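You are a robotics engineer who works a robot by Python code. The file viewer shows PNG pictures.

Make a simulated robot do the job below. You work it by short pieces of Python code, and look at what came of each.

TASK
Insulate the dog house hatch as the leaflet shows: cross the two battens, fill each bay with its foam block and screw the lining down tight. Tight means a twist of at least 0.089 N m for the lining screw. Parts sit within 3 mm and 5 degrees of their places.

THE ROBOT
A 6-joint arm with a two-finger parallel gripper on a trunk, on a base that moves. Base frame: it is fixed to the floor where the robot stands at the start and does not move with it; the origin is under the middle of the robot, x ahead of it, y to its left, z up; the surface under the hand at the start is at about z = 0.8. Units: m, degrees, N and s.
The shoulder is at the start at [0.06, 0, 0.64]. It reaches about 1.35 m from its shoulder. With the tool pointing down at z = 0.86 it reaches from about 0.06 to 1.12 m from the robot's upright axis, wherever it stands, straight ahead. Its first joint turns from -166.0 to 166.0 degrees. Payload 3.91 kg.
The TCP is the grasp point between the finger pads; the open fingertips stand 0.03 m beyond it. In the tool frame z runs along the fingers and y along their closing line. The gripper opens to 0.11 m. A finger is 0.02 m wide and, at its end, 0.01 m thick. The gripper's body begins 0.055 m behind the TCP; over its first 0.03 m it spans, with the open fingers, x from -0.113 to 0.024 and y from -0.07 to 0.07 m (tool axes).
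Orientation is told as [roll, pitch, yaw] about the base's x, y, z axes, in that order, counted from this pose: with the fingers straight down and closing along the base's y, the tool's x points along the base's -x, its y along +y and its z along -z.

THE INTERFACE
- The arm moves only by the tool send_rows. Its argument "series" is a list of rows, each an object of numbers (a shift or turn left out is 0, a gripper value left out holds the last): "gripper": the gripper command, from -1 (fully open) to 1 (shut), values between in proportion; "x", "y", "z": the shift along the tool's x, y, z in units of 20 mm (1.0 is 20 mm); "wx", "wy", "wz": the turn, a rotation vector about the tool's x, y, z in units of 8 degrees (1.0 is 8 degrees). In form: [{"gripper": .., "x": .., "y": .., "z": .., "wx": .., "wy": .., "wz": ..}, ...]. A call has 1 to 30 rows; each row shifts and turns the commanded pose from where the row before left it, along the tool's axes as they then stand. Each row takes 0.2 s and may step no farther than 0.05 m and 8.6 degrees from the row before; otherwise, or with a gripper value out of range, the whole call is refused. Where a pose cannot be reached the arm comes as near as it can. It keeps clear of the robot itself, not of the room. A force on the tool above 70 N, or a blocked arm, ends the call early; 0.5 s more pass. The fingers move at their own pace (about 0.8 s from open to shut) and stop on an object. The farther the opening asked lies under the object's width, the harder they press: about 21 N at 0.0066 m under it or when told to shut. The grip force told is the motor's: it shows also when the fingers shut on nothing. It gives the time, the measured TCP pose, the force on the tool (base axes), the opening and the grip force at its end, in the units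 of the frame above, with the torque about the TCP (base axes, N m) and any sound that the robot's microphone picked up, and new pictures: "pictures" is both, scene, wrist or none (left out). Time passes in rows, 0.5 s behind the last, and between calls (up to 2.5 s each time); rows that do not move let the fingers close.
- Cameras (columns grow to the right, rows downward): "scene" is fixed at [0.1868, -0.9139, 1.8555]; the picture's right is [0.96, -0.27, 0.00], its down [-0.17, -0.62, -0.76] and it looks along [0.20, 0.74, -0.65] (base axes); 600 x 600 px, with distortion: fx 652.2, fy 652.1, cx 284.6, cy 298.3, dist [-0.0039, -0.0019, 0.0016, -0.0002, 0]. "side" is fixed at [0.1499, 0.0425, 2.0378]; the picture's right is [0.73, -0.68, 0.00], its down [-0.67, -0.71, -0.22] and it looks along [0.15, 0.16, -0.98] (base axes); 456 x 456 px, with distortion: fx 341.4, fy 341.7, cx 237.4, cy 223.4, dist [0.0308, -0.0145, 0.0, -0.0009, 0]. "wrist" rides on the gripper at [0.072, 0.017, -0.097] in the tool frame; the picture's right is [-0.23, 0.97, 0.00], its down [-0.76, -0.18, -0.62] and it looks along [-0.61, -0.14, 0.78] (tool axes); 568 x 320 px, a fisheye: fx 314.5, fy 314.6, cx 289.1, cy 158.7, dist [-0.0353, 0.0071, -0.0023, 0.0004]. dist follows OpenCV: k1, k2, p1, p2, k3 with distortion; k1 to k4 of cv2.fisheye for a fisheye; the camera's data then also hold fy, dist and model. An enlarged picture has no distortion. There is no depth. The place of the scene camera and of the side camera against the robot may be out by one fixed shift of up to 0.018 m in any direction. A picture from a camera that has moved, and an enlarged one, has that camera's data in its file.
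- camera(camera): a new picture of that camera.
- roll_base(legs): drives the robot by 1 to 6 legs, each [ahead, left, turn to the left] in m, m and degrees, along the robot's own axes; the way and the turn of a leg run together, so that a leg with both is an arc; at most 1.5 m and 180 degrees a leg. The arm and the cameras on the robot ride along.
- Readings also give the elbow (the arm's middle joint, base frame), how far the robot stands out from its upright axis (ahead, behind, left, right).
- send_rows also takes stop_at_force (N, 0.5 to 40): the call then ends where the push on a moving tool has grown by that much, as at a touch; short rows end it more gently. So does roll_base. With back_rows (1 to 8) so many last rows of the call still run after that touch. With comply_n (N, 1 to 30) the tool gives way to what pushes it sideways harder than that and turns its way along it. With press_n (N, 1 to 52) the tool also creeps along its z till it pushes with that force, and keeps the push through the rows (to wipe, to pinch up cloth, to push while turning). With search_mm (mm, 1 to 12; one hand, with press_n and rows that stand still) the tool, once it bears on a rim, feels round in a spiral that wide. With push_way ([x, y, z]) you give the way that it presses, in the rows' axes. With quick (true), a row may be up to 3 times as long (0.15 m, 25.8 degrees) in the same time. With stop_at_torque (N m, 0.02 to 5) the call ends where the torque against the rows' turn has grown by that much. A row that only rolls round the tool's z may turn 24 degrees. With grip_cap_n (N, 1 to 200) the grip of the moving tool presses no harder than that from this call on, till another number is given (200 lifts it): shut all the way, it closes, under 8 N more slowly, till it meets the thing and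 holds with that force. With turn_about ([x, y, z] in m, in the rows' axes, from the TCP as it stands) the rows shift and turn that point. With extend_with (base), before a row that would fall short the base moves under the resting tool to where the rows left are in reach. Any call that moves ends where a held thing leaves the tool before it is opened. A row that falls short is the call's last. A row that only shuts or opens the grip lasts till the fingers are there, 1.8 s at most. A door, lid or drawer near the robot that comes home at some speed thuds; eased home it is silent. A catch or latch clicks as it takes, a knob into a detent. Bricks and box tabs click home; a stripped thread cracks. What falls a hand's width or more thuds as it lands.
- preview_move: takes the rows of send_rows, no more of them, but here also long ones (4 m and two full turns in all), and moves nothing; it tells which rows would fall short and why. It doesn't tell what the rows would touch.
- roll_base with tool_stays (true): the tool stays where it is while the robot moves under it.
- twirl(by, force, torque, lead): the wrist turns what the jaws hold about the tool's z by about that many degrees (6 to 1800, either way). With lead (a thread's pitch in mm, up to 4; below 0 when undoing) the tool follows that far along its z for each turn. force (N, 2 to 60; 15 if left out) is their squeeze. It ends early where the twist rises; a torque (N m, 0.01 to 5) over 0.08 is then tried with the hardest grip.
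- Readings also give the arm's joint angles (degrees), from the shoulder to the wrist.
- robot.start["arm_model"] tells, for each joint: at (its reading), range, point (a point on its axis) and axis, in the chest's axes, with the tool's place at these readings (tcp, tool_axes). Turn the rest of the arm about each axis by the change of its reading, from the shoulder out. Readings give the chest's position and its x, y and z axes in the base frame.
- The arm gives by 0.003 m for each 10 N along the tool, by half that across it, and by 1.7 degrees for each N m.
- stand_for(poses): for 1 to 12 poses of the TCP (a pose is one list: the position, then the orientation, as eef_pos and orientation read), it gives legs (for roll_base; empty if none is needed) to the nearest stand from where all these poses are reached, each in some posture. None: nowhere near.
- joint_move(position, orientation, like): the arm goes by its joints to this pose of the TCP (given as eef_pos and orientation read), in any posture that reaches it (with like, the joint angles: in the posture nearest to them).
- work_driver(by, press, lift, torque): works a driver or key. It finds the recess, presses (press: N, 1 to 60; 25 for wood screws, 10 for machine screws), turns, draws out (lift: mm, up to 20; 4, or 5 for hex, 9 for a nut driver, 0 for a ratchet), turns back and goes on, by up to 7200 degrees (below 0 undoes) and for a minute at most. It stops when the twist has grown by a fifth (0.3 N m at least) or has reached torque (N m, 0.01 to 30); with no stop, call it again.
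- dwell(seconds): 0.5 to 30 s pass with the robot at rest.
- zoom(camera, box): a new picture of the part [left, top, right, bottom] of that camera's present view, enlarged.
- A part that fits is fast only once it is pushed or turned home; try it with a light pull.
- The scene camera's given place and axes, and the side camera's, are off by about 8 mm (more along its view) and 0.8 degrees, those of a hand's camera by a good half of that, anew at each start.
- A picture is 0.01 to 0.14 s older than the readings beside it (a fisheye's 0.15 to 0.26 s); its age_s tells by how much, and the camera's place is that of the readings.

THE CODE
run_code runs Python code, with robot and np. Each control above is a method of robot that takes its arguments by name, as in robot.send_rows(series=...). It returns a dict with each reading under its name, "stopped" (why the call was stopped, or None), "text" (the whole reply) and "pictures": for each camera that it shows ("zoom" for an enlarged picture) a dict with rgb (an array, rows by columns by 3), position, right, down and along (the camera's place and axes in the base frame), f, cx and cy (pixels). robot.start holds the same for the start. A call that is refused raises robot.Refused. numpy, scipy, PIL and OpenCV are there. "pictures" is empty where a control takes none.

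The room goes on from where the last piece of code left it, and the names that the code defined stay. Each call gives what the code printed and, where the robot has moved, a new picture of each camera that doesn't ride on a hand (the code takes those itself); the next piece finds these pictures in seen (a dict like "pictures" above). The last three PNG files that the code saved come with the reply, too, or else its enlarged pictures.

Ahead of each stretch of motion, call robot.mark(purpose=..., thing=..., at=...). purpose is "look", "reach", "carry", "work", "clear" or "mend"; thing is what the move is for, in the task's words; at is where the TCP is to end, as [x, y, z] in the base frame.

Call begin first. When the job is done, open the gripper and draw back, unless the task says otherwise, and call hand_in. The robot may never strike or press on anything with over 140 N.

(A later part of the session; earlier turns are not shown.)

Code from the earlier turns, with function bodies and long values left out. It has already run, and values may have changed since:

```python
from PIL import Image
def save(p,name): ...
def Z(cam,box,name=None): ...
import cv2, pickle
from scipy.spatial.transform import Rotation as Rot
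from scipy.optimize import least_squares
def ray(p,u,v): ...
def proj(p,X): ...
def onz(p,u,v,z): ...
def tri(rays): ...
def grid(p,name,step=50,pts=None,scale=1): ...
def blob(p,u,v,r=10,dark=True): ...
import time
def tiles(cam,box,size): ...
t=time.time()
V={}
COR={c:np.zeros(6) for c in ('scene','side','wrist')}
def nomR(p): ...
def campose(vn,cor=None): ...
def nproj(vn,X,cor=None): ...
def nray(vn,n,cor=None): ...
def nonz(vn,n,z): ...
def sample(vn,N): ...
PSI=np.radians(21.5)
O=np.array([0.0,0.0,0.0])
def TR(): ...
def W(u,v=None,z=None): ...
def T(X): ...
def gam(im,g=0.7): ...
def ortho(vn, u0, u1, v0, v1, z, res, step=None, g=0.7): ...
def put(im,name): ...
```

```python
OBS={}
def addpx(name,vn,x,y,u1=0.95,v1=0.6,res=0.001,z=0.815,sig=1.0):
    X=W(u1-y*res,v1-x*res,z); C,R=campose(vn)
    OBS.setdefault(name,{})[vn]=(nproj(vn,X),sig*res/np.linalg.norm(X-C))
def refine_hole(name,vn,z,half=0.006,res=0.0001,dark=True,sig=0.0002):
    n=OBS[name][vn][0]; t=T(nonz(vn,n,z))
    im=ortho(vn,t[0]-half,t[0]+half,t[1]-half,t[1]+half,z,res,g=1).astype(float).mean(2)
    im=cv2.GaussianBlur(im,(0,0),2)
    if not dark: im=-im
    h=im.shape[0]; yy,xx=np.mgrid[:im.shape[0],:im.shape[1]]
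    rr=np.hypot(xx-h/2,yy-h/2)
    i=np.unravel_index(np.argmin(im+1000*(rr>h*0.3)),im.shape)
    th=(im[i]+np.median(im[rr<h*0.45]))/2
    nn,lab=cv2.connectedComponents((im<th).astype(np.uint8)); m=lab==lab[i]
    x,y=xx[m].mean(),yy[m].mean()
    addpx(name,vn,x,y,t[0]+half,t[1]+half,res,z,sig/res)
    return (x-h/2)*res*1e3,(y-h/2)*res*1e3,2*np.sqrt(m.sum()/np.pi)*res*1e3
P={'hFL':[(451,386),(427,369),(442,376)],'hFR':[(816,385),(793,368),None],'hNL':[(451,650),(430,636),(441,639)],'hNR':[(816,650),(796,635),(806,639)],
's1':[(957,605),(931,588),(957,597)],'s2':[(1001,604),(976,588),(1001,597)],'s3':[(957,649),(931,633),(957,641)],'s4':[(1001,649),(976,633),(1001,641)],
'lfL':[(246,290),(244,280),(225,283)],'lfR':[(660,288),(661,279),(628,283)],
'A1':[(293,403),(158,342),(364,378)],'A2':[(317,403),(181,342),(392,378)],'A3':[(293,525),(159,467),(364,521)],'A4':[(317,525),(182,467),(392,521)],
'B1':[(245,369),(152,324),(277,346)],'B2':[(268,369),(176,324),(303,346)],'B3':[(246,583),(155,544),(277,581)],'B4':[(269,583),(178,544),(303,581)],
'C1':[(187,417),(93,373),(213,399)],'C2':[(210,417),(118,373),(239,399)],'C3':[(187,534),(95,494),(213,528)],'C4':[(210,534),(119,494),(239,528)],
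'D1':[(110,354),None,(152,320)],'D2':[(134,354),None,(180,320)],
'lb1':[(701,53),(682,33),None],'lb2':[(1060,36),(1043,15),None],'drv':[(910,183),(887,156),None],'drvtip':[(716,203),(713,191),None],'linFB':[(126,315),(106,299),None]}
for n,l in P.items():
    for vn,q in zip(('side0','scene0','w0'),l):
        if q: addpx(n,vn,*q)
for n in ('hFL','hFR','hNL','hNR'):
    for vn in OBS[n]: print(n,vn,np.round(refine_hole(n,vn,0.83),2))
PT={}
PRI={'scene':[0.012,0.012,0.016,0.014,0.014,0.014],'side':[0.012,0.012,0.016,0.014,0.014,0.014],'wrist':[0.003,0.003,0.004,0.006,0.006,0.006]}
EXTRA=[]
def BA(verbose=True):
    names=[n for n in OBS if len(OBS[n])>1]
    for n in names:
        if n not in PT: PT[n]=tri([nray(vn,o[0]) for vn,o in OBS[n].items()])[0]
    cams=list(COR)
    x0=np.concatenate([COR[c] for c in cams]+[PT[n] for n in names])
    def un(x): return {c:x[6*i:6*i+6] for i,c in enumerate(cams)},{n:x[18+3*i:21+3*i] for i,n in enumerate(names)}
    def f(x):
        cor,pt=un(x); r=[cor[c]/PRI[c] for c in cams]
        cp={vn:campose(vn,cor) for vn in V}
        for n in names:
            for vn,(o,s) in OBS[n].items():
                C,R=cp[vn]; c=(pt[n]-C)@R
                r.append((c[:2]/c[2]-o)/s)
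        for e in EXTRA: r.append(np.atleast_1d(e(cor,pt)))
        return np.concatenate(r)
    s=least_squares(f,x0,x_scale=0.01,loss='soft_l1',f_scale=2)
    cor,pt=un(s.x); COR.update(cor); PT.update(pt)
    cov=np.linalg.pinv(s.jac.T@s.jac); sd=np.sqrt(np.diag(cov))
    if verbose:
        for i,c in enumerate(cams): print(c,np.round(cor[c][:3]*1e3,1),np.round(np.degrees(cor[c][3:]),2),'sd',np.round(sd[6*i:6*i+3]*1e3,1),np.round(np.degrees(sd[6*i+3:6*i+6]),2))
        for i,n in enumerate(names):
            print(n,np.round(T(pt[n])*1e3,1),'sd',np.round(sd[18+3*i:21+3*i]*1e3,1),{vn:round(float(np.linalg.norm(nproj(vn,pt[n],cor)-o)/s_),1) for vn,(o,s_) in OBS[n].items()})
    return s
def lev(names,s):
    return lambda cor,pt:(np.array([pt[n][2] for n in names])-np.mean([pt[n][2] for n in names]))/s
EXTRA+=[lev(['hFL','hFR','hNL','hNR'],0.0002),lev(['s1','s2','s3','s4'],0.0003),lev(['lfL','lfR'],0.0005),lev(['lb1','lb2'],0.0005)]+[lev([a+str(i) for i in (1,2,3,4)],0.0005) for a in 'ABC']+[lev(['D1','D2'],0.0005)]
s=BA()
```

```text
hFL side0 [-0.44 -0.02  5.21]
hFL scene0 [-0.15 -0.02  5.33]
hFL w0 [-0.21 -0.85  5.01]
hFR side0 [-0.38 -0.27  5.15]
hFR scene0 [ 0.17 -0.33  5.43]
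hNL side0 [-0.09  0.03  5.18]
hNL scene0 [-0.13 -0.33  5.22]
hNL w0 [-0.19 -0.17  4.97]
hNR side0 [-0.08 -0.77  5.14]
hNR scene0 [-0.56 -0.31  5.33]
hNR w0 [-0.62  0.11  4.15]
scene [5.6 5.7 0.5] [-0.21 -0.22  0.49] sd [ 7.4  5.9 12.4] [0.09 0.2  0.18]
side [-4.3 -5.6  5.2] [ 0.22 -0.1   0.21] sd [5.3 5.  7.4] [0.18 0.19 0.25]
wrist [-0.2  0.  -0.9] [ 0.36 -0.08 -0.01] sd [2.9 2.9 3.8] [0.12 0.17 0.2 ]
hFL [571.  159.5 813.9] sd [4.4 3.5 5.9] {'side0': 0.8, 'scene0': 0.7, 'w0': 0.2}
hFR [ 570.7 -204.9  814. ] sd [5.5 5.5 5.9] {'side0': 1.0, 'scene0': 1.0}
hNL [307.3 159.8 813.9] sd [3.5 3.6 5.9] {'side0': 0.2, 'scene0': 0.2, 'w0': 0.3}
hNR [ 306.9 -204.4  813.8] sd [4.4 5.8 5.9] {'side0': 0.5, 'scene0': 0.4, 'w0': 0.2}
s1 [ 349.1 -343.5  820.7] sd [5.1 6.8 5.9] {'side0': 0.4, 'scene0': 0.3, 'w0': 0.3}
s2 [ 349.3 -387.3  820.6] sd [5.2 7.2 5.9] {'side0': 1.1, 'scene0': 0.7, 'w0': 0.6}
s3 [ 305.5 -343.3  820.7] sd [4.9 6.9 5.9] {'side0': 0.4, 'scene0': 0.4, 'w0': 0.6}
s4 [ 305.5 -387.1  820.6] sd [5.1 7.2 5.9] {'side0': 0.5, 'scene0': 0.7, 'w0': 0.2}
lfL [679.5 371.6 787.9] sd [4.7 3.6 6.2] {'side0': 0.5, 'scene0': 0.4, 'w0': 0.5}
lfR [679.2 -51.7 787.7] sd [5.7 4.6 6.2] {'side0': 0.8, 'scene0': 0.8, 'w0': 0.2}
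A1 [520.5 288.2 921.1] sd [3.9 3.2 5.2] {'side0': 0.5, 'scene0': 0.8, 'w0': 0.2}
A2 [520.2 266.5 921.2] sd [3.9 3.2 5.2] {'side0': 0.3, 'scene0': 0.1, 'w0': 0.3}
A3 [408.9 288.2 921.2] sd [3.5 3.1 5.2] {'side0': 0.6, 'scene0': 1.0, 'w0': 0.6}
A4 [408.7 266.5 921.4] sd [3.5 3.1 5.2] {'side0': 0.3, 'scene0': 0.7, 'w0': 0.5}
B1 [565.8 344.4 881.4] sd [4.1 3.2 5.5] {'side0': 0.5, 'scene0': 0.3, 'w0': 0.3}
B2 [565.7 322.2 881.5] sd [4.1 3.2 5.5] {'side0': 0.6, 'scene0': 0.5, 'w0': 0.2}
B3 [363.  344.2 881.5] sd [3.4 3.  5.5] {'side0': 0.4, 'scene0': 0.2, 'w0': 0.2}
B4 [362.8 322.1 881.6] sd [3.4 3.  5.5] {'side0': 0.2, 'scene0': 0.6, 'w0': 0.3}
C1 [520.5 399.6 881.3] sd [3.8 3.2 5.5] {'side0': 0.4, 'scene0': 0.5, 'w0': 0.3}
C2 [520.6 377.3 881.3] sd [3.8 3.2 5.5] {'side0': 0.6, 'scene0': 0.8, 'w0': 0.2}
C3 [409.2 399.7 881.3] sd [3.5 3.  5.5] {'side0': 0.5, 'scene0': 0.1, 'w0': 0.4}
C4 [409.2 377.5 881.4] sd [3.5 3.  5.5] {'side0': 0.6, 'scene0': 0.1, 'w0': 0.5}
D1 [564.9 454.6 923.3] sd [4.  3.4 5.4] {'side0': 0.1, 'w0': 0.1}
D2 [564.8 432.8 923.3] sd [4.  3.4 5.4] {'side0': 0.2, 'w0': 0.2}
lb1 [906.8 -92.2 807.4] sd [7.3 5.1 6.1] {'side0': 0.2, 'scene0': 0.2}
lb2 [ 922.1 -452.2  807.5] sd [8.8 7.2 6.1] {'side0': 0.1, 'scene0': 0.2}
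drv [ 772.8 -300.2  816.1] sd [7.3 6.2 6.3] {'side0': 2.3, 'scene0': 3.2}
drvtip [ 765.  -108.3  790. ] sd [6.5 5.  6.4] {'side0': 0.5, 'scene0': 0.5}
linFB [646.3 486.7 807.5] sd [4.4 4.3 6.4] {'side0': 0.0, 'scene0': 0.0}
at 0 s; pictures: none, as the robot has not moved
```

```python
AM=robot.start['arm_model']
Q0=np.array(AM['at']); AP=np.array(AM['point']); AX=np.array(AM['axis']); RNG=np.array(AM['range'])
for i in (0,1,3,4,5,6): AX[i]/=np.linalg.norm(AX[i])
R_DOWN=np.diag([-1.,1,-1])
def ori2R(o): return Rot.from_euler('xyz',o,degrees=True).as_matrix()@R_DOWN
def R2ori(R): return Rot.from_matrix(R@R_DOWN.T).as_euler('xyz',degrees=True)
def orth(R):
    U,_,Vt=np.linalg.svd(R); return U@Vt
RT0=orth(np.array(AM['tool_axes']).T); PT0=np.array(AM['tcp'])
CH=[np.array(robot.start['chest position']),orth(np.array(robot.start['chest axes']).T)]
def rodr(a,t):
    K=np.array([[0,-a[2],a[1]],[a[2],0,-a[0]],[-a[1],a[0],0]]); return np.eye(3)+np.sin(t)*K+(1-np.cos(t))*K@K
def links(q,ch=None):
    ch=ch or CH
    R=ch[1].copy(); p=ch[0].copy(); L=[]
    for i in range(7):
        if i!=2:
            Ri=rodr(AX[i],np.radians(q[i]-Q0[i])); p=p+R@(AP[i]-Ri@AP[i]); R=R@Ri
        L.append((R,p))
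    return L
def fk(q,ch=None):
    R,p=links(q,ch)[-1]; return R@PT0+p,R@RT0
JI=[0,1,3,4,5,6]
def ik(p,R,q,ch=None,it=60):
    q=np.array(q,float)
    for _ in range(it):
        L=links(q,ch); pe=L[-1][0]@PT0+L[-1][1]; Re=L[-1][0]@RT0
        e=np.r_[p-pe,Rot.from_matrix(R@Re.T).as_rotvec()]
        if np.abs(e).max()<1e-5: break
        J=np.array([np.r_[np.cross(L[i][0]@AX[i],pe-(L[i][0]@AP[i]+L[i][1])),L[i][0]@AX[i]] for i in JI]).T
        dq=J.T@np.linalg.solve(J@J.T+1e-5*np.eye(6),e); m=np.abs(dq).max()
        if m>0.3: dq*=0.3/m
        q[JI]+=np.degrees(dq)
    return q,np.abs(e).max()
p,R=fk(Q0); print(p,R2ori(R))
def seg(a,b,r1,r2,n):
    return [np.r_[np.array(a)+(np.array(b)-np.array(a))*t,r1+(r2-r1)*t] for t in np.linspace(0,1,n)]
up=(AP[2]-AP[1]); rad=np.array([0.2787,0.9604,0]); up=np.cos(np.radians(0.9))*np.array([0,0,1.])+np.sin(np.radians(0.9))*rad
SPH={1:np.array(seg(AP[1],AP[1]+up*0.45,0.065,0.06,12)+seg(AP[1]+up*0.45,AP[3],0.06,0.07,4)),
     3:np.array(seg(AP[3],AP[5]-AX[4]*0.42,0.07,0.06,4)+seg(AP[5]-AX[4]*0.42,AP[5],0.055,0.048,12)),
     5:np.array(seg(AP[5],AP[5]+AX[6]*0.09,0.05,0.042,4))}
def spheres(q,ch=None):
    L=links(q,ch); return {k:np.c_[s[:,:3]@L[k][0].T+L[k][1],s[:,3]] for k,s in SPH.items()}
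def cproj(p,cam,X):
    c=COR[cam]; R0=nomR(p); R=R0@Rot.from_rotvec(c[3:]).as_matrix()
    q=dict(p); q.update(position=np.array(p['position'])+R0@c[:3],right=R[:,0],down=R[:,1],along=R[:,2]); return proj(q,X)
def corp(p,cam):
    c=COR[cam]; R0=nomR(p); R=R0@Rot.from_rotvec(c[3:]).as_matrix()
    q=dict(p); q.update(position=np.array(p['position'])+R0@c[:3],right=R[:,0],down=R[:,1],along=R[:,2]); return q
for cam,nm,box in (('scene','a.png',[0,0,300,600]),('side','b.png',[30,40,330,400])):
    pz=Z(cam,box); im=cv2.resize(np.asarray(pz['rgb']).astype(np.uint8),None,fx=1.8,fy=1.8)
    for k,s in spheres(Q0).items():
        uv=cproj(pz,cam,s[:,:3])*1.8; d=(s[:,:3]-pz['position'])@pz['along']
        for (u,v),r,dd in zip(uv,s[:,3],d): cv2.circle(im,(int(u),int(v)),int(r/dd*pz['f']*1.8),(255,255,0),1)
    put(im,nm)
```

```text
[0.2207 0.5486 1.2145] [ 0.1604 -0.1375  0.0256]
at 0 s; pictures: a.png, b.png
```

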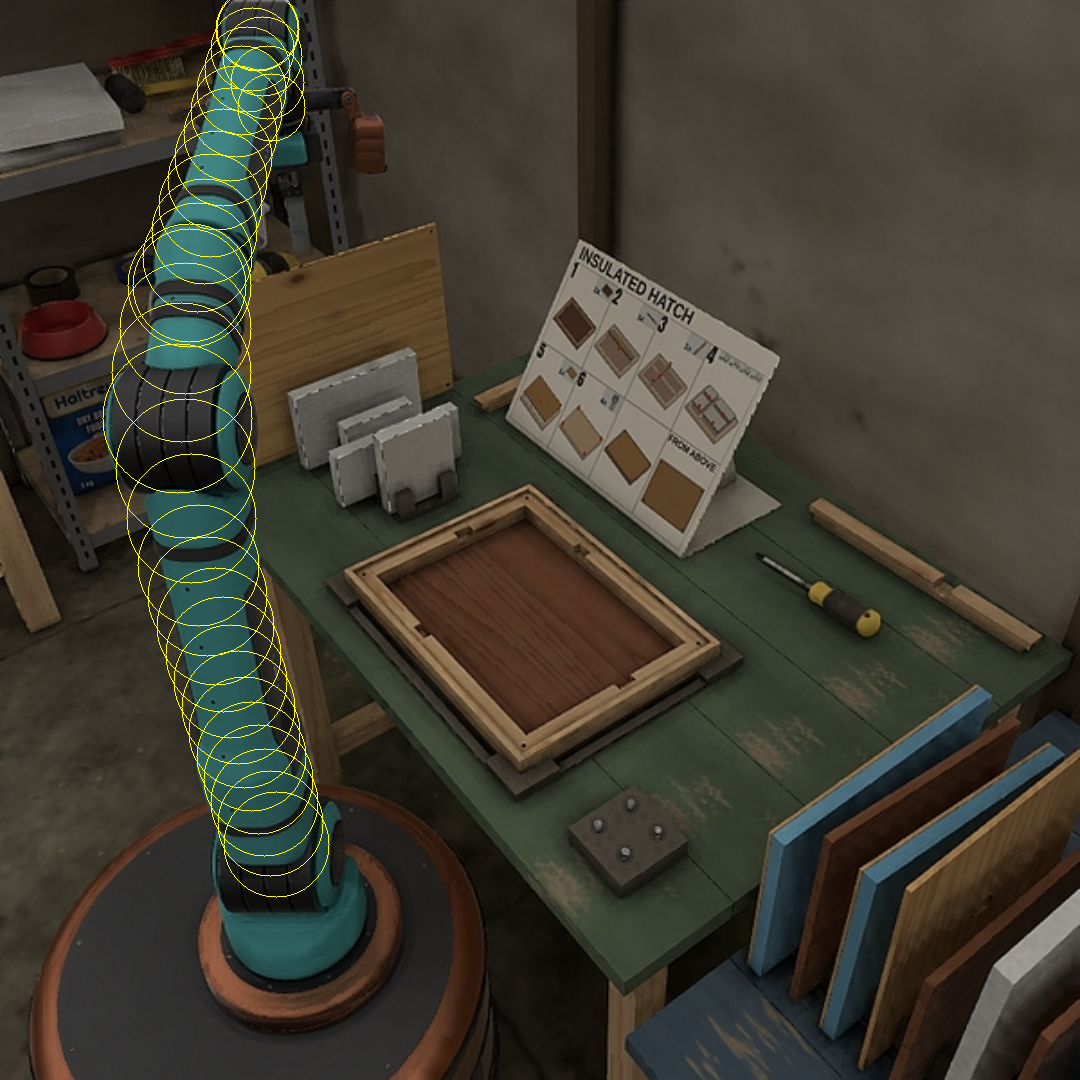

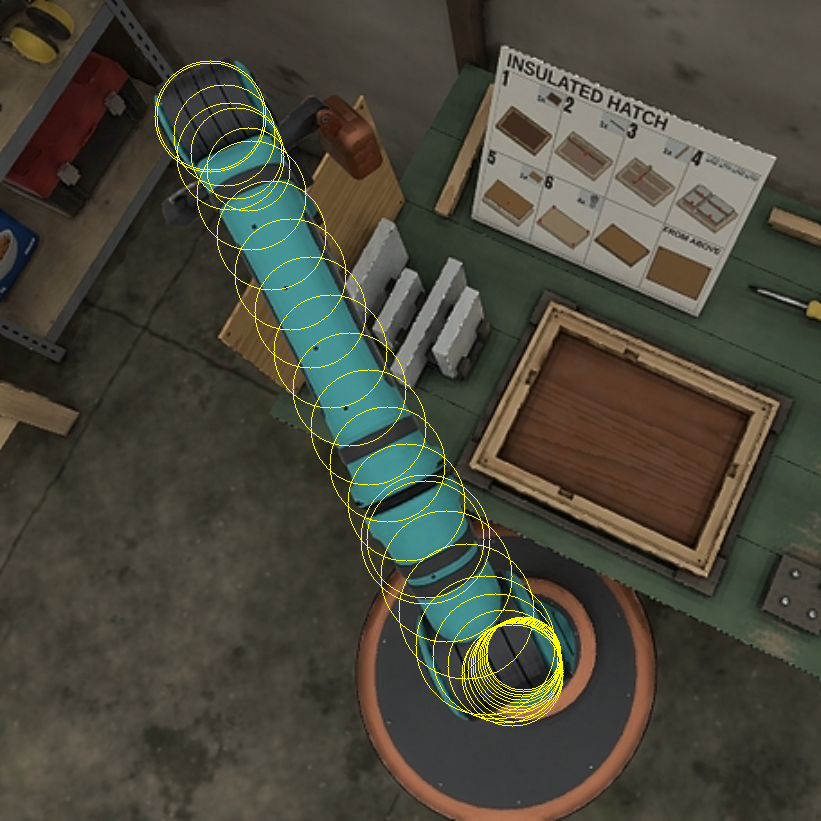

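```python
V['scene0']['tiles']+= [Z('scene',[0,0,300,300]),Z('scene',[300,0,600,300]),Z('scene',[300,300,600,600]),Z('scene',[0,300,300,600]),Z('scene',[90,30,190,130]),Z('scene',[500,280,600,380])]
V['side0']['tiles']+= [Z('side',[0,0,228,228]),Z('side',[228,0,456,228]),Z('side',[228,228,456,456]),Z('side',[0,228,228,456]),Z('side',[60,60,136,136])]
def plane(vn,org,a,b,w,h,res,step=None,g=0.7):
    # org top-left (table coords), a right, b down
    xs=np.arange(0,w,res); ys=np.arange(0,h,res); XX,YY=np.meshgrid(xs,ys)
    X=W(np.array(org)+XX[...,None]*np.array(a)+YY[...,None]*np.array(b))
    im=gam(sample(vn,nproj(vn,X)),g)
    if step:
        for x in np.arange(0,w,step):
            cv2.putText(im,'%d'%round((np.dot(org,a)+x)*np.sum(a)*1000),(int(x/res)+2,12),0,0.38,(255,255,0),1,cv2.LINE_AA)
            for y in np.arange(0,h,step): cv2.drawMarker(im,(int(round(x/res)),int(round(y/res))),(0,255,255),cv2.MARKER_CROSS,5,1)
        for y in np.arange(step,h,step): cv2.putText(im,'%d'%round((np.dot(org,b)+y)*np.sum(b)*1000),(2,int(y/res)+4),0,0.38,(255,255,0),1,cv2.LINE_AA)
    return im
put(np.vstack([plane(vn,[1.05,0.8,1.4],[0,-1,0],[0,0,-1],1.6,0.9,0.0016,0.1) for vn in ('scene0','side0')]),'a.png')
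Z('side',[60,55,190,185],'b.png')
put(np.vstack([ortho(vn,0.15,1.15,-0.8,0.7,0.787,0.0016,0.1) for vn in ('scene0','side0')]),'c.png')
```

```text
at 0 s; pictures: a.png, b.png, c.png
```

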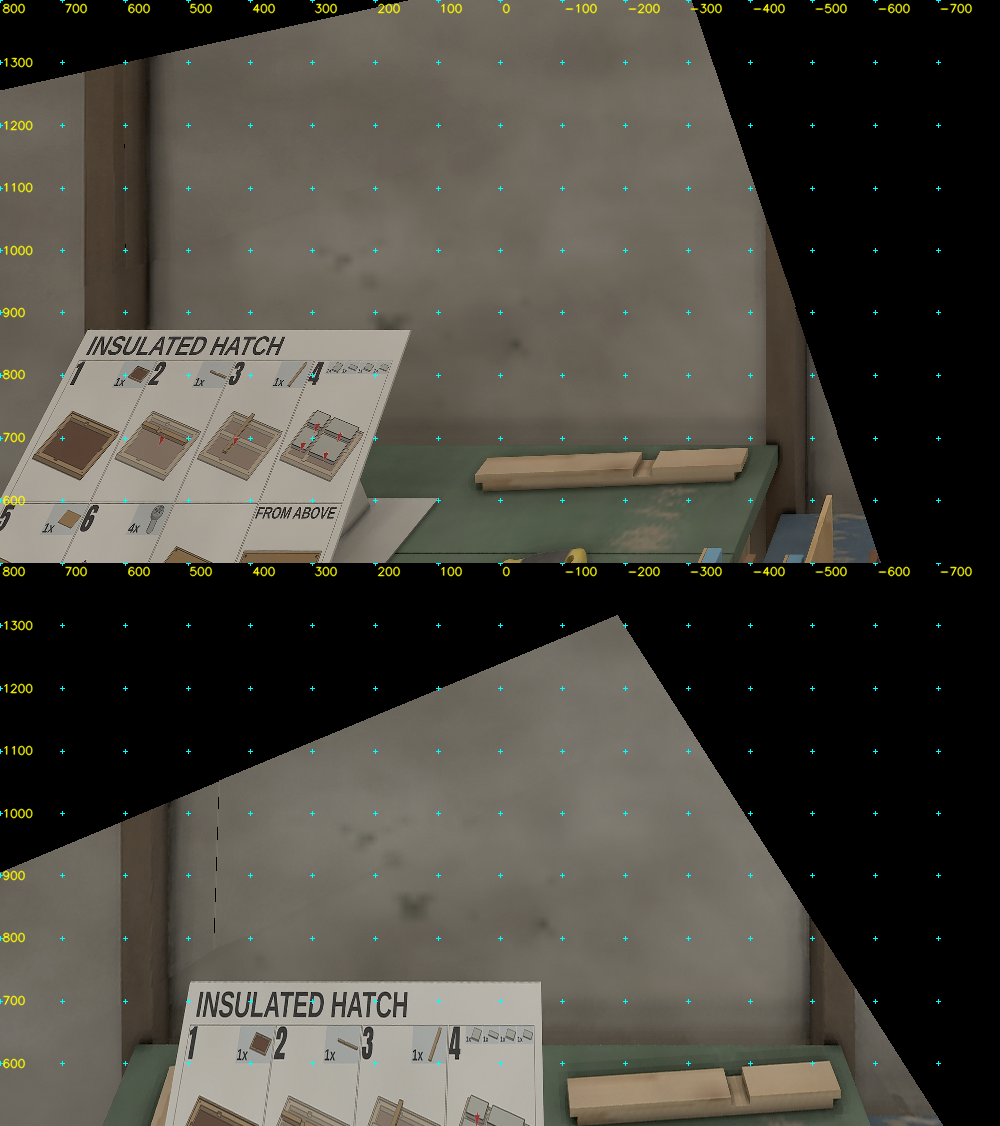

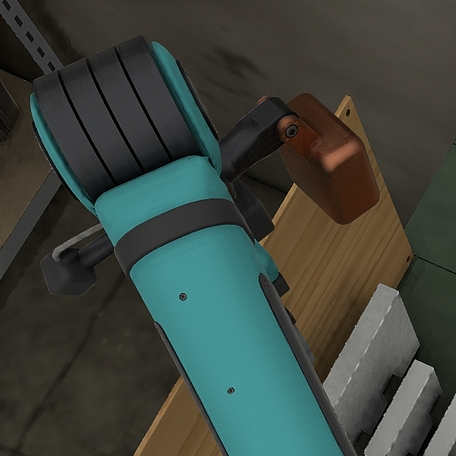

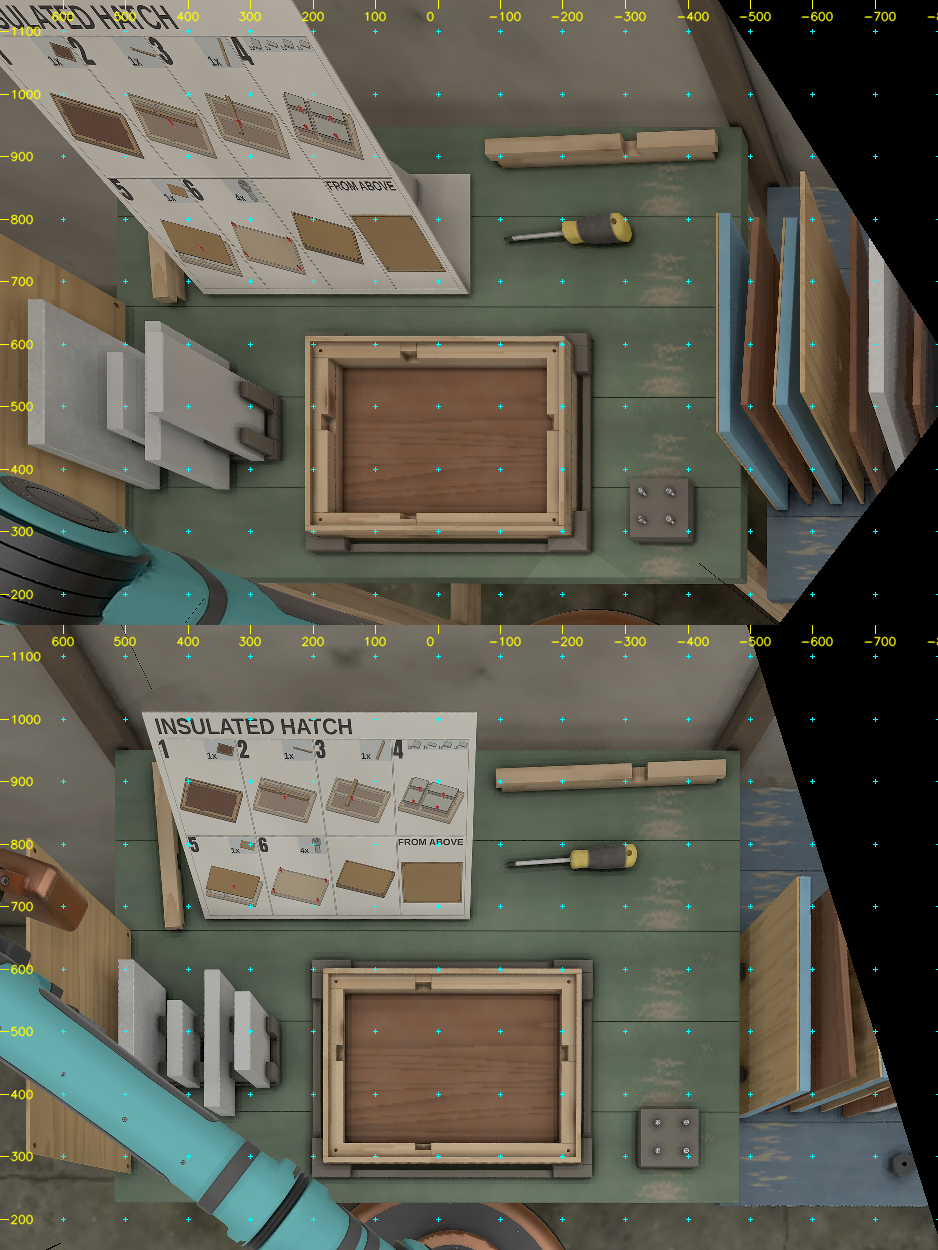

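```python
def pl(vn,x,y): return nray(vn,nproj(vn,W(1.05,0.8-x*0.0016,1.4-y*0.0016)))
def ol(vn,x,y): return nray(vn,nproj(vn,W(1.15-y*0.0016,0.7-x*0.0016,0.787)))
def show(n,rs):
    X,e=tri(rs); print(n,np.round(T(X)*1e3,1),np.round(np.array(e)*1e3,1)); return X
show('wall1',[pl('scene0',516,345),pl('side0',543,924-563)])
show('wall2',[pl('scene0',343,263),pl('side0',366,840-563)])
show('leafTL',[pl('scene0',87,330),pl('side0',190,982-563)])
show('leafTR',[pl('scene0',411,330),pl('side0',541,982-563)])
show('postL',[pl('scene0',766,444),pl('side0',806,1045-563)])
show('panelTF',[ol('scene0',717,213),ol('side0',798,877-625)])
show('panelTN',[ol('scene0',719,431),ol('side0',799,1091-625)])
def zr(cam,box,u,v): return ray(corp(Z(cam,box),cam),u,v)
show('linTopHole',[zr('scene',[90,115,270,295],385,43),zr('side',[60,55,190,185],348.5,112.5)])
show('linTopCorner',[zr('scene',[90,115,270,295],395,28),zr('side',[60,55,190,185],350,96)])
X=show('orangeBolt',[zr('scene',[50,0,210,160],411,206),zr('side',[60,55,190,185],291,131)]); print(R_DOWN@(X-robot.start['eef_pos']))
X=show('orangeTopCorner',[zr('scene',[50,0,210,160],480,252),zr('side',[60,55,190,185],358,146)]); print(R_DOWN@(X-robot.start['eef_pos']))
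X=show('orangeBotCorner',[zr('scene',[50,0,210,160],486,350),zr('side',[60,55,190,185],378,197)]); print(R_DOWN@(X-robot.start['eef_pos']))
put(np.vstack([ortho(vn,0.27,0.61,-0.25,0.2,0.814,0.0005,0.05) for vn in ('side0',)]),'a.png')
put(np.vstack([ortho(vn,0.27,0.61,-0.25,0.2,0.814,0.0005,0.05) for vn in ('scene0',)]),'b.png')
put(np.vstack([ortho(vn,0.85,0.95,-0.48,-0.06,0.8075,0.0004,0.02) for vn in ('side0','scene0')]),'c.png')
```

```text
wall1 [997.9 -65.  892.1] [0.7 0.7]
wall2 [1000.6  202.4 1015.6] [0.7 0.7]
leafTL [ 830.4  372.  1050.4] [0.5 0.5]
leafTR [ 830.8  -51.5 1049.9] [0.4 0.4]
postL [ 978.9 -451.2  750.7] [5.7 5.7]
panelTF [ 679.2 -511.5  930.1] [0.2 0.2]
panelTN [ 377.  -513.7  929.3] [0.6 0.6]
linTopHole [ 646.7  495.3 1071. ] [0. 0.]
linTopCorner [ 657.9  497.3 1079.7] [0.3 0.3]
orangeBolt [ 486.5  385.5 1333.2] [0.4 0.4]
[-0.0904 -0.0144 -0.1197]
orangeTopCorner [ 508.5  352.  1310. ] [2.3 2.3]
[-0.1231 -0.0376 -0.0965]
orangeBotCorner [ 504.6  348.7 1252.7] [1. 1.]
[-0.1207 -0.042  -0.0392]
at 0 s; pictures: a.png, b.png, c.png
```

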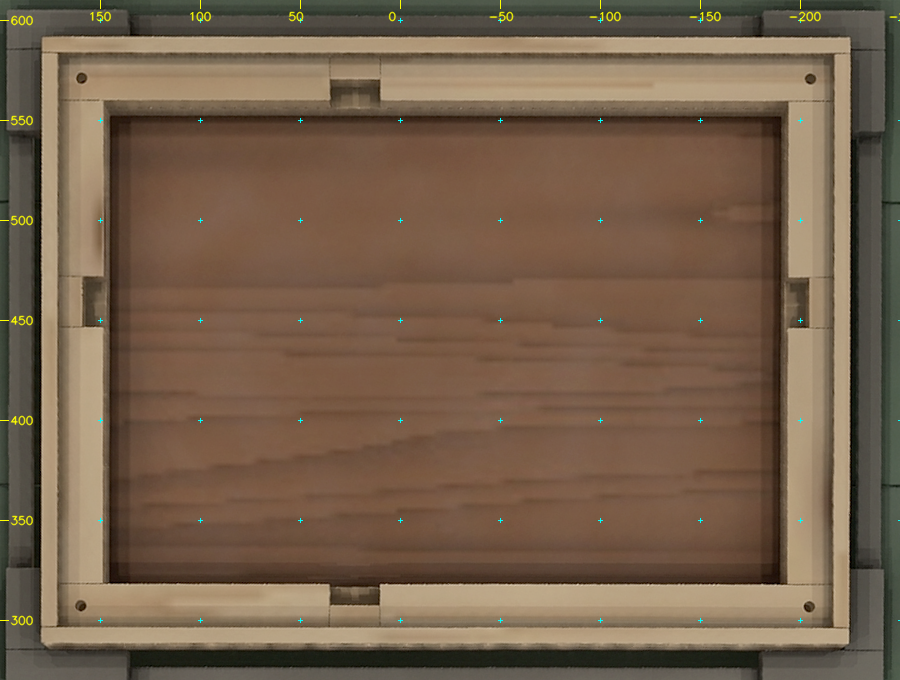

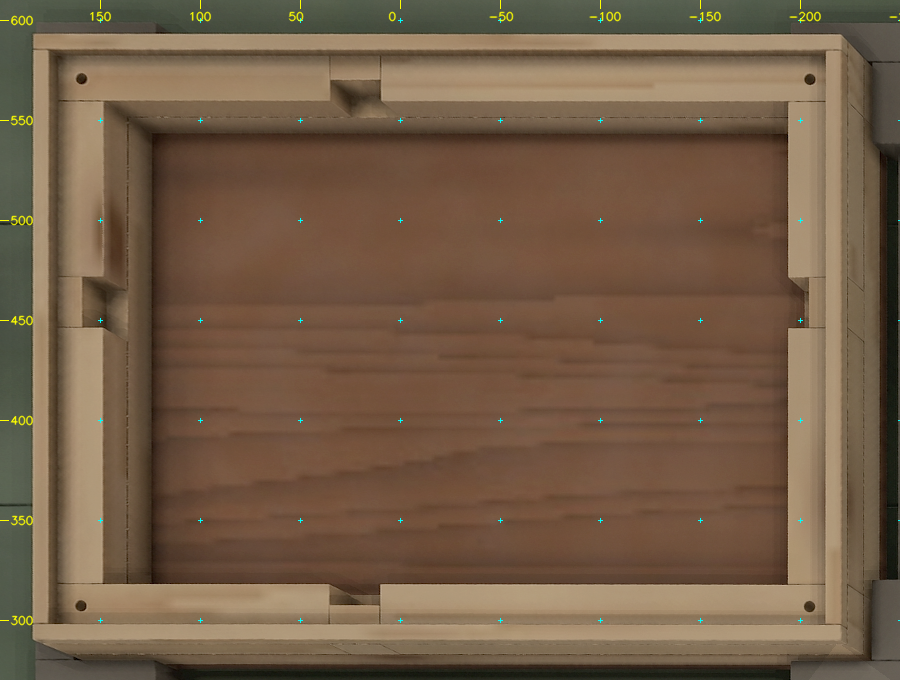

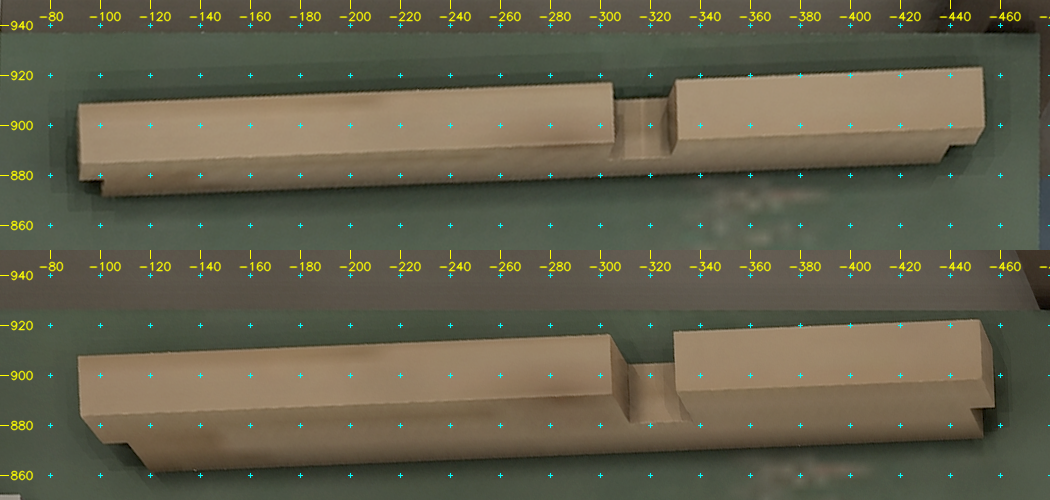

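```python
from scipy.spatial.transform import Slerp
from scipy.interpolate import PchipInterpolator, BSpline
ST=dict(robot.start); LOG=[]
def upd(r):
    global ST
    if 'eef_pos' in r:
        ST=r; CH[0]=np.array(r['chest position']); CH[1]=orth(np.array(r['chest axes']).T); LOG.append({k:v for k,v in r.items() if k!='pictures'})
    return r
def cur(): return np.array(ST['eef_pos'],float),ori2R(ST['orientation'])
def rep(r=None):
    r=r or ST; p=np.array(r['eef_pos']); R=ori2R(r['orientation'])
    print('t',r['time'],'stop',r['stopped'],'| uvz',np.round(T(p)*1e3,1),'ori(tab)',np.round(R2ori(TR().T@R),2),'F(tab)',np.round(np.array(r['ft_force'])@TR(),1),'Tq',np.round(np.array(r['wrist_torque'])@TR(),2),'w',r['gripper_width'],'gf',r['finger_force'],'q',r['joint angles'])
    known={'stopped','text','time','eef_pos','orientation','ft_force','wrist_torque','gripper_width','finger_force','joint angles','elbow','robot x, y, heading','stands out','chest position','chest axes','pictures','arm_model'}
    ex={k:v for k,v in r.items() if k not in known}
    if ex: print('   extra',ex)
def RT(yaw=0,tu=0,tv=0):
    # tool down, turned by yaw (table frame), then tilted about table u and v
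    return TR()@Rot.from_euler('zxy',[yaw,tu,tv],degrees=True).as_matrix()@R_DOWN
def g_of(w): return float(np.clip(1-2*w/0.11,-1,1))
def path(wps,start=None,vmax=0.045,wmax=8.0,ease=True,blend=0.5,nmin=1):
    # wps: list of (p,R); corners are rounded
    P=[start or cur()]+[(np.array(p,float),R) for p,R in wps]
    cost=lambda a,b:max(np.linalg.norm(a[0]-b[0])/vmax,np.degrees(Rot.from_matrix(a[1].T@b[1]).magnitude())/wmax,1e-6)
    def mix(a,b,t): return (a[0]+(b[0]-a[0])*t,a[1]@Rot.from_rotvec(Rot.from_matrix(a[1].T@b[1]).as_rotvec()*t).as_matrix())
    D=[P[0]]; prev=P[0]
    for i in range(1,len(P)-1):
        c0,c1=cost(P[i-1],P[i]),cost(P[i],P[i+1]); bl=blend[i-1] if isinstance(blend,(list,tuple)) else blend
        c=min(c0,c1)*bl
        a=mix(P[i],P[i-1],c/c0); b=mix(P[i],P[i+1],c/c1)
        D+=[mix(prev,a,t) for t in np.linspace(0,1,21)[1:]]
        D+=[mix(mix(a,P[i],t),mix(P[i],b,t),t) for t in np.linspace(0,1,21)[1:]]; prev=b
    D+=[mix(prev,P[-1],t) for t in np.linspace(0,1,21)[1:]]
    s=np.r_[0,np.cumsum([cost(D[i],D[i+1]) for i in range(len(D)-1)])]
    n=max(nmin,int(np.ceil(s[-1]+(1.4 if ease else 0)-1e-6)))
    wts=np.ones(n)
    if ease and n>=2:
        wts[-1]=0.35
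        if n>=3: wts[0]=0.5
        if n>=5: wts[-2]=0.75
    ts=np.cumsum(wts)/wts.sum()*s[-1]; out=[]
    for t in ts:
        i=min(np.searchsorted(s,t,side='right')-1,len(D)-2); out.append(mix(D[i],D[i+1],min(1,(t-s[i])/(s[i+1]-s[i]))))
    return out
def rows_of(poses,start=None,grip=None):
    p,R=start or cur(); rows=[]
    for i,(p1,R1) in enumerate(poses):
        d=R.T@(p1-p)/0.02; w=np.degrees(Rot.from_matrix(R.T@R1).as_rotvec())/8
        row=dict(x=float(d[0]),y=float(d[1]),z=float(d[2]),wx=float(w[0]),wy=float(w[1]),wz=float(w[2]))
        if grip is not None:
            g=grip[i] if isinstance(grip,(list,tuple)) else grip
            if g is not None: row['gripper']=g
        rows.append(row); p,R=p1,R1
    return rows
def box(u0,u1,v0,v1,z0,z1): return (np.array([u0+u1,v0+v1,z0+z1])/2,np.eye(3),np.abs([u1-u0,v1-v0,z1-z0])/2)
ZT=0.784
OB={'table':box(0.225,0.95,-0.482,0.515,0.745,ZT),'wall':box(0.999,1.2,-2,2,0,2.5),'postR':box(0.955,1.0,-0.53,-0.45,0,2.5),'postL':box(0.955,1.0,0.50,0.60,0,2.5),
'frame':box(0.288,0.591,-0.224,0.179,ZT,0.821),'jig':box(0.268,0.614,-0.246,0.202,ZT,0.797),'screws':box(0.282,0.372,-0.411,-0.32,ZT,0.822),
'A':box(0.409,0.521,0.266,0.288,ZT,0.922),'B':box(0.363,0.566,0.322,0.344,ZT,0.882),'C':box(0.409,0.521,0.377,0.4,ZT,0.882),'D':box(0.362,0.566,0.432,0.455,ZT,0.924),'rack':box(0.41,0.52,0.25,0.51,ZT,0.835),
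'lining':box(0.272,0.658,0.487,0.503,ZT,1.082),'panels':box(0.3,0.75,-1.2,-0.511,0.5,0.98),'leafbase':box(0.679,0.875,-0.052,0.372,ZT,0.79),'driver':box(0.75,0.79,-0.315,-0.105,ZT,0.82)}
ang=np.arctan2(1.050-0.787,0.8305-0.679)
OB['leaflet']=(np.array([0.756,0.16,0.9175]),Rot.from_euler('y',-ang).as_matrix(),np.array([0.153,0.212,0.003]))
def bpts(x0,x1,y0,y1,z0,z1,st=0.012):
    g=np.stack(np.meshgrid(*[np.linspace(a,b,max(2,int(np.ceil(abs(b-a)/st))+1)) for a,b in((x0,x1),(y0,y1),(z0,z1))],indexing='ij'),-1)
    m=np.ones(g.shape[:3],bool); m[1:-1,1:-1,1:-1]=False; return g[m]
HAND={'body':bpts(-0.026,0.026,-0.072,0.072,-0.115,-0.055),'orange':np.r_[bpts(-0.125,-0.085,-0.045,0.045,-0.125,-0.039),bpts(-0.1,0,-0.015,0.015,-0.135,-0.11)],'cam':bpts(0.05,0.10,-0.01,0.045,-0.135,-0.08)}
def fingers(w): return np.r_[bpts(-.01,.01,w/2,w/2+.01,-0.0,0.03),bpts(-.01,.01,-w/2-.01,-w/2,0,0.03),bpts(-.01,.01,w/2,w/2+.018,-0.055,0),bpts(-.01,.01,-w/2-.018,-w/2,-0.055,0)]
SPH[1][:,3]-=0.01; SPH[3][:,3]-=0.006
def bdist(X,b):
    d=np.abs((X-b[0])@b[1])-b[2]
    return np.linalg.norm(np.maximum(d,0),axis=1)+np.minimum(d.max(1),0)
def check(poses,w=0.11,held=None,skip=(),q=None,ch=None,lim=0.03,quiet=False):
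    q=np.array(ST['joint angles'] if q is None else q,float); res={}; qs=[]
    for i,(p,R) in enumerate(poses):
        q,e=ik(p,R,q,ch); qs.append(q)
        if e>1e-3: print('ik fail',i,e)
        parts={k:(T(v@R.T+p),0) for k,v in HAND.items()}; parts['fing']=(T(fingers(w)@R.T+p),0)
        if held is not None: parts['held']=(T(held@R.T+p),0)
        for k,s in spheres(q,ch).items(): parts['L%d'%k]=(T(s[:,:3]),s[:,3])
        for k,(X,r) in parts.items():
            for o,b in OB.items():
                if o in skip: continue
                d=(bdist(X,b)-r).min()
                if d<res.get((k,o),(lim,))[0]: res[(k,o)]=(d,i)
    qs=np.array(qs)
    if not quiet:
        print(len(poses),'rows; q end',np.round(qs[-1]),'min',np.round(qs.min(0)),'max',np.round(qs.max(0)),'maxstep',np.round(np.abs(np.diff(qs,axis=0)).max() if len(qs)>1 else 0))
        print('  near:',{a+'-'+b:(round(d*1e3),i) for (a,b),(d,i) in res.items()})
    return qs[-1]
def send(poses,grip=None,tail=0,**kw):
    rows=rows_of(poses,grip=grip)+[{'x':0.0}]*tail
    n=int(np.ceil(len(rows)/30)); k=int(np.ceil(len(rows)/n))
    for i in range(0,len(rows),k):
        r=upd(robot.send_rows(series=rows[i:i+k],**kw))
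        if r['stopped']: break
    rep(r); return r
def mark(purpose,thing,p): robot.mark(purpose=purpose,thing=thing,at=[float(x) for x in p])
p1=(W(0.47,0.17,1.13),RT(-70)); p2=(W(0.88,-0.25,0.93),RT(-88)); p3=(W(0.903,-0.272,0.82),RT(-87.6))
a=path([(W(0.43,0.30,1.20),RT(-45)),p1]); q=check(a)
b=path([(W(0.55,-0.12,1.06),RT(-85)),p2],start=p1); q=check(b,q=q,w=0.05)
c=path([p3],start=p2); q=check(c,q=q,w=0.05,lim=0.04)
print(robot.preview_move(series=rows_of([p1,p2,p3]))['text'])
put(np.hstack([ortho(vn,0.63,0.94,0.35,0.49,0.8075,0.0004,0.02) for vn in ('side0','scene0','w0')]),'c.png')
```

```text
8 rows; q end [-47. -12.   0.  96.  -0.  97.  95.] min [-72. -12.   0.  75.  -0.  97.  76.] max [-47.  -0.   0.  96.   0. 105.  95.] maxstep 5.0
  near: {}
17 rows; q end [-6. 26.  0. 70. -0. 84. 73.] min [-44. -13.   0.  70.  -0.  83.  73.] max [ -6.  26.   0. 100.  -0.  96.  93.] maxstep 5.0
  near: {}
4 rows; q end [-5. 31.  0. 75. -0. 75. 71.] min [-6. 27.  0. 71. -0. 75. 71.] max [-5. 31.  0. 75. -0. 82. 72.] maxstep 3.0
  near: {'L1-table': (21, 3), 'body-wall': (23, 3), 'fing-table': (6, 3)}
every row is in reach
at 0 s; pictures: scene, side, c.png
```

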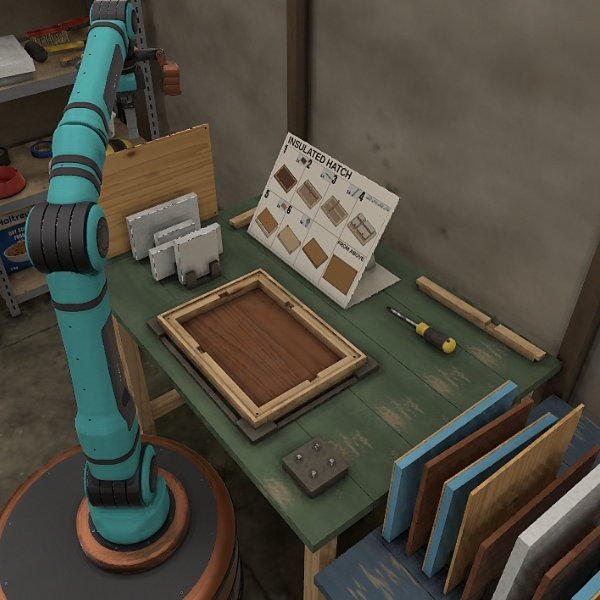

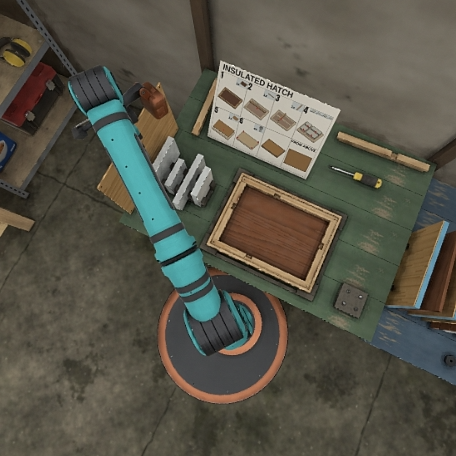

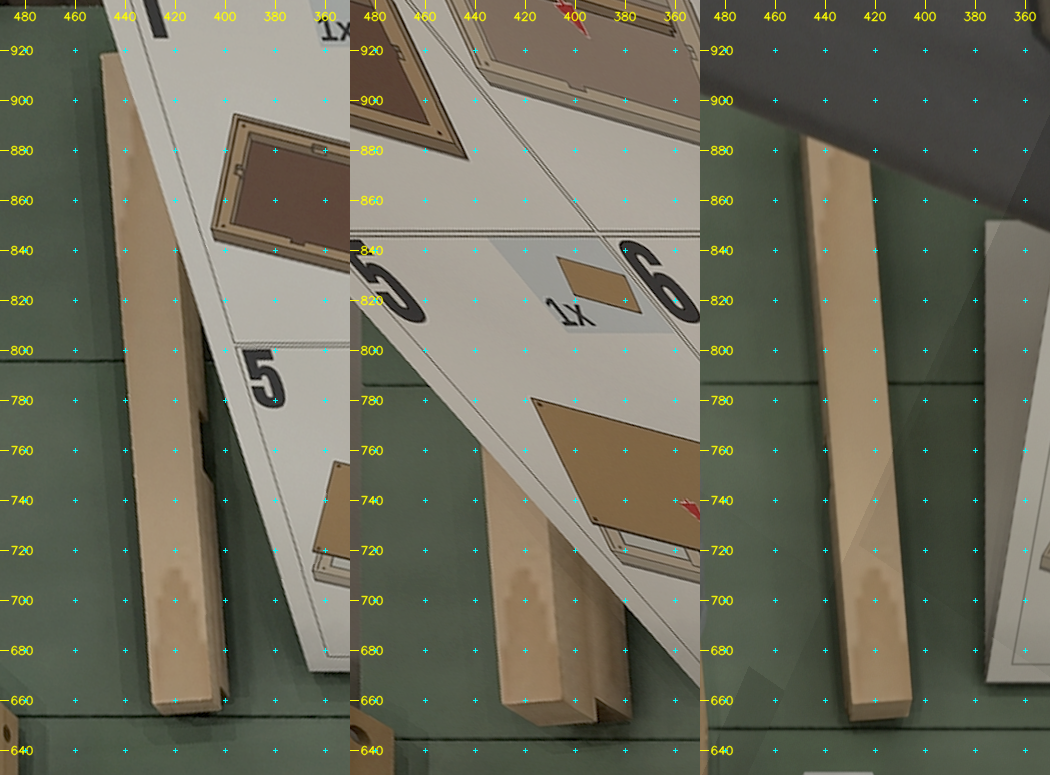

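```python
p1=(W(0.45,0.17,1.12),RT(-85))
a=path([(W(0.42,0.30,1.20),RT(-50)),p1]); q=check(a)
mark('reach','long batten',W(0.903,-0.272,0.82))
r=send(a,grip=g_of(0.09))
def wview(name,box=[0,0,568,250],size=125):
    r=robot.camera(camera='wrist'); p=r['pictures']['wrist']
    V[name]=dict(cam='wrist',tiles=tiles('wrist',box,size)+[p],pose=cur(),w=ST['gripper_width'])
    return p
p=wview('w1'); grid(p,'a.png',scale=2)
put(ortho('w1',0.25,0.70,-0.45,0.25,0.814,0.0007,0.05),'b.png')
```

```text
10 rows; q end [-48. -14.   0.  99.  -0.  96. 111.] min [-73. -14.   0.  75.  -0.  96.  76.] max [-48.  -0.   0.  99.   0. 105. 111.] maxstep 5.0
  near: {}
t 3.2 stop None | uvz [ 449.6  168.9 1122.3] ori(tab) [  0.2  -0.2 -84.8] F(tab) [0.9 0.4 0.4] Tq [-0.01 -0.01 -0.02] w 0.0897 gf 0.1 q [-47.6, -14.6, 0.0, 98.7, -0.3, 95.7, 110.9]
   extra {"joints allow a turn about the tool's z of": [60.0, -280.0]}
at 3 s; pictures: scene, side, a.png, b.png
```

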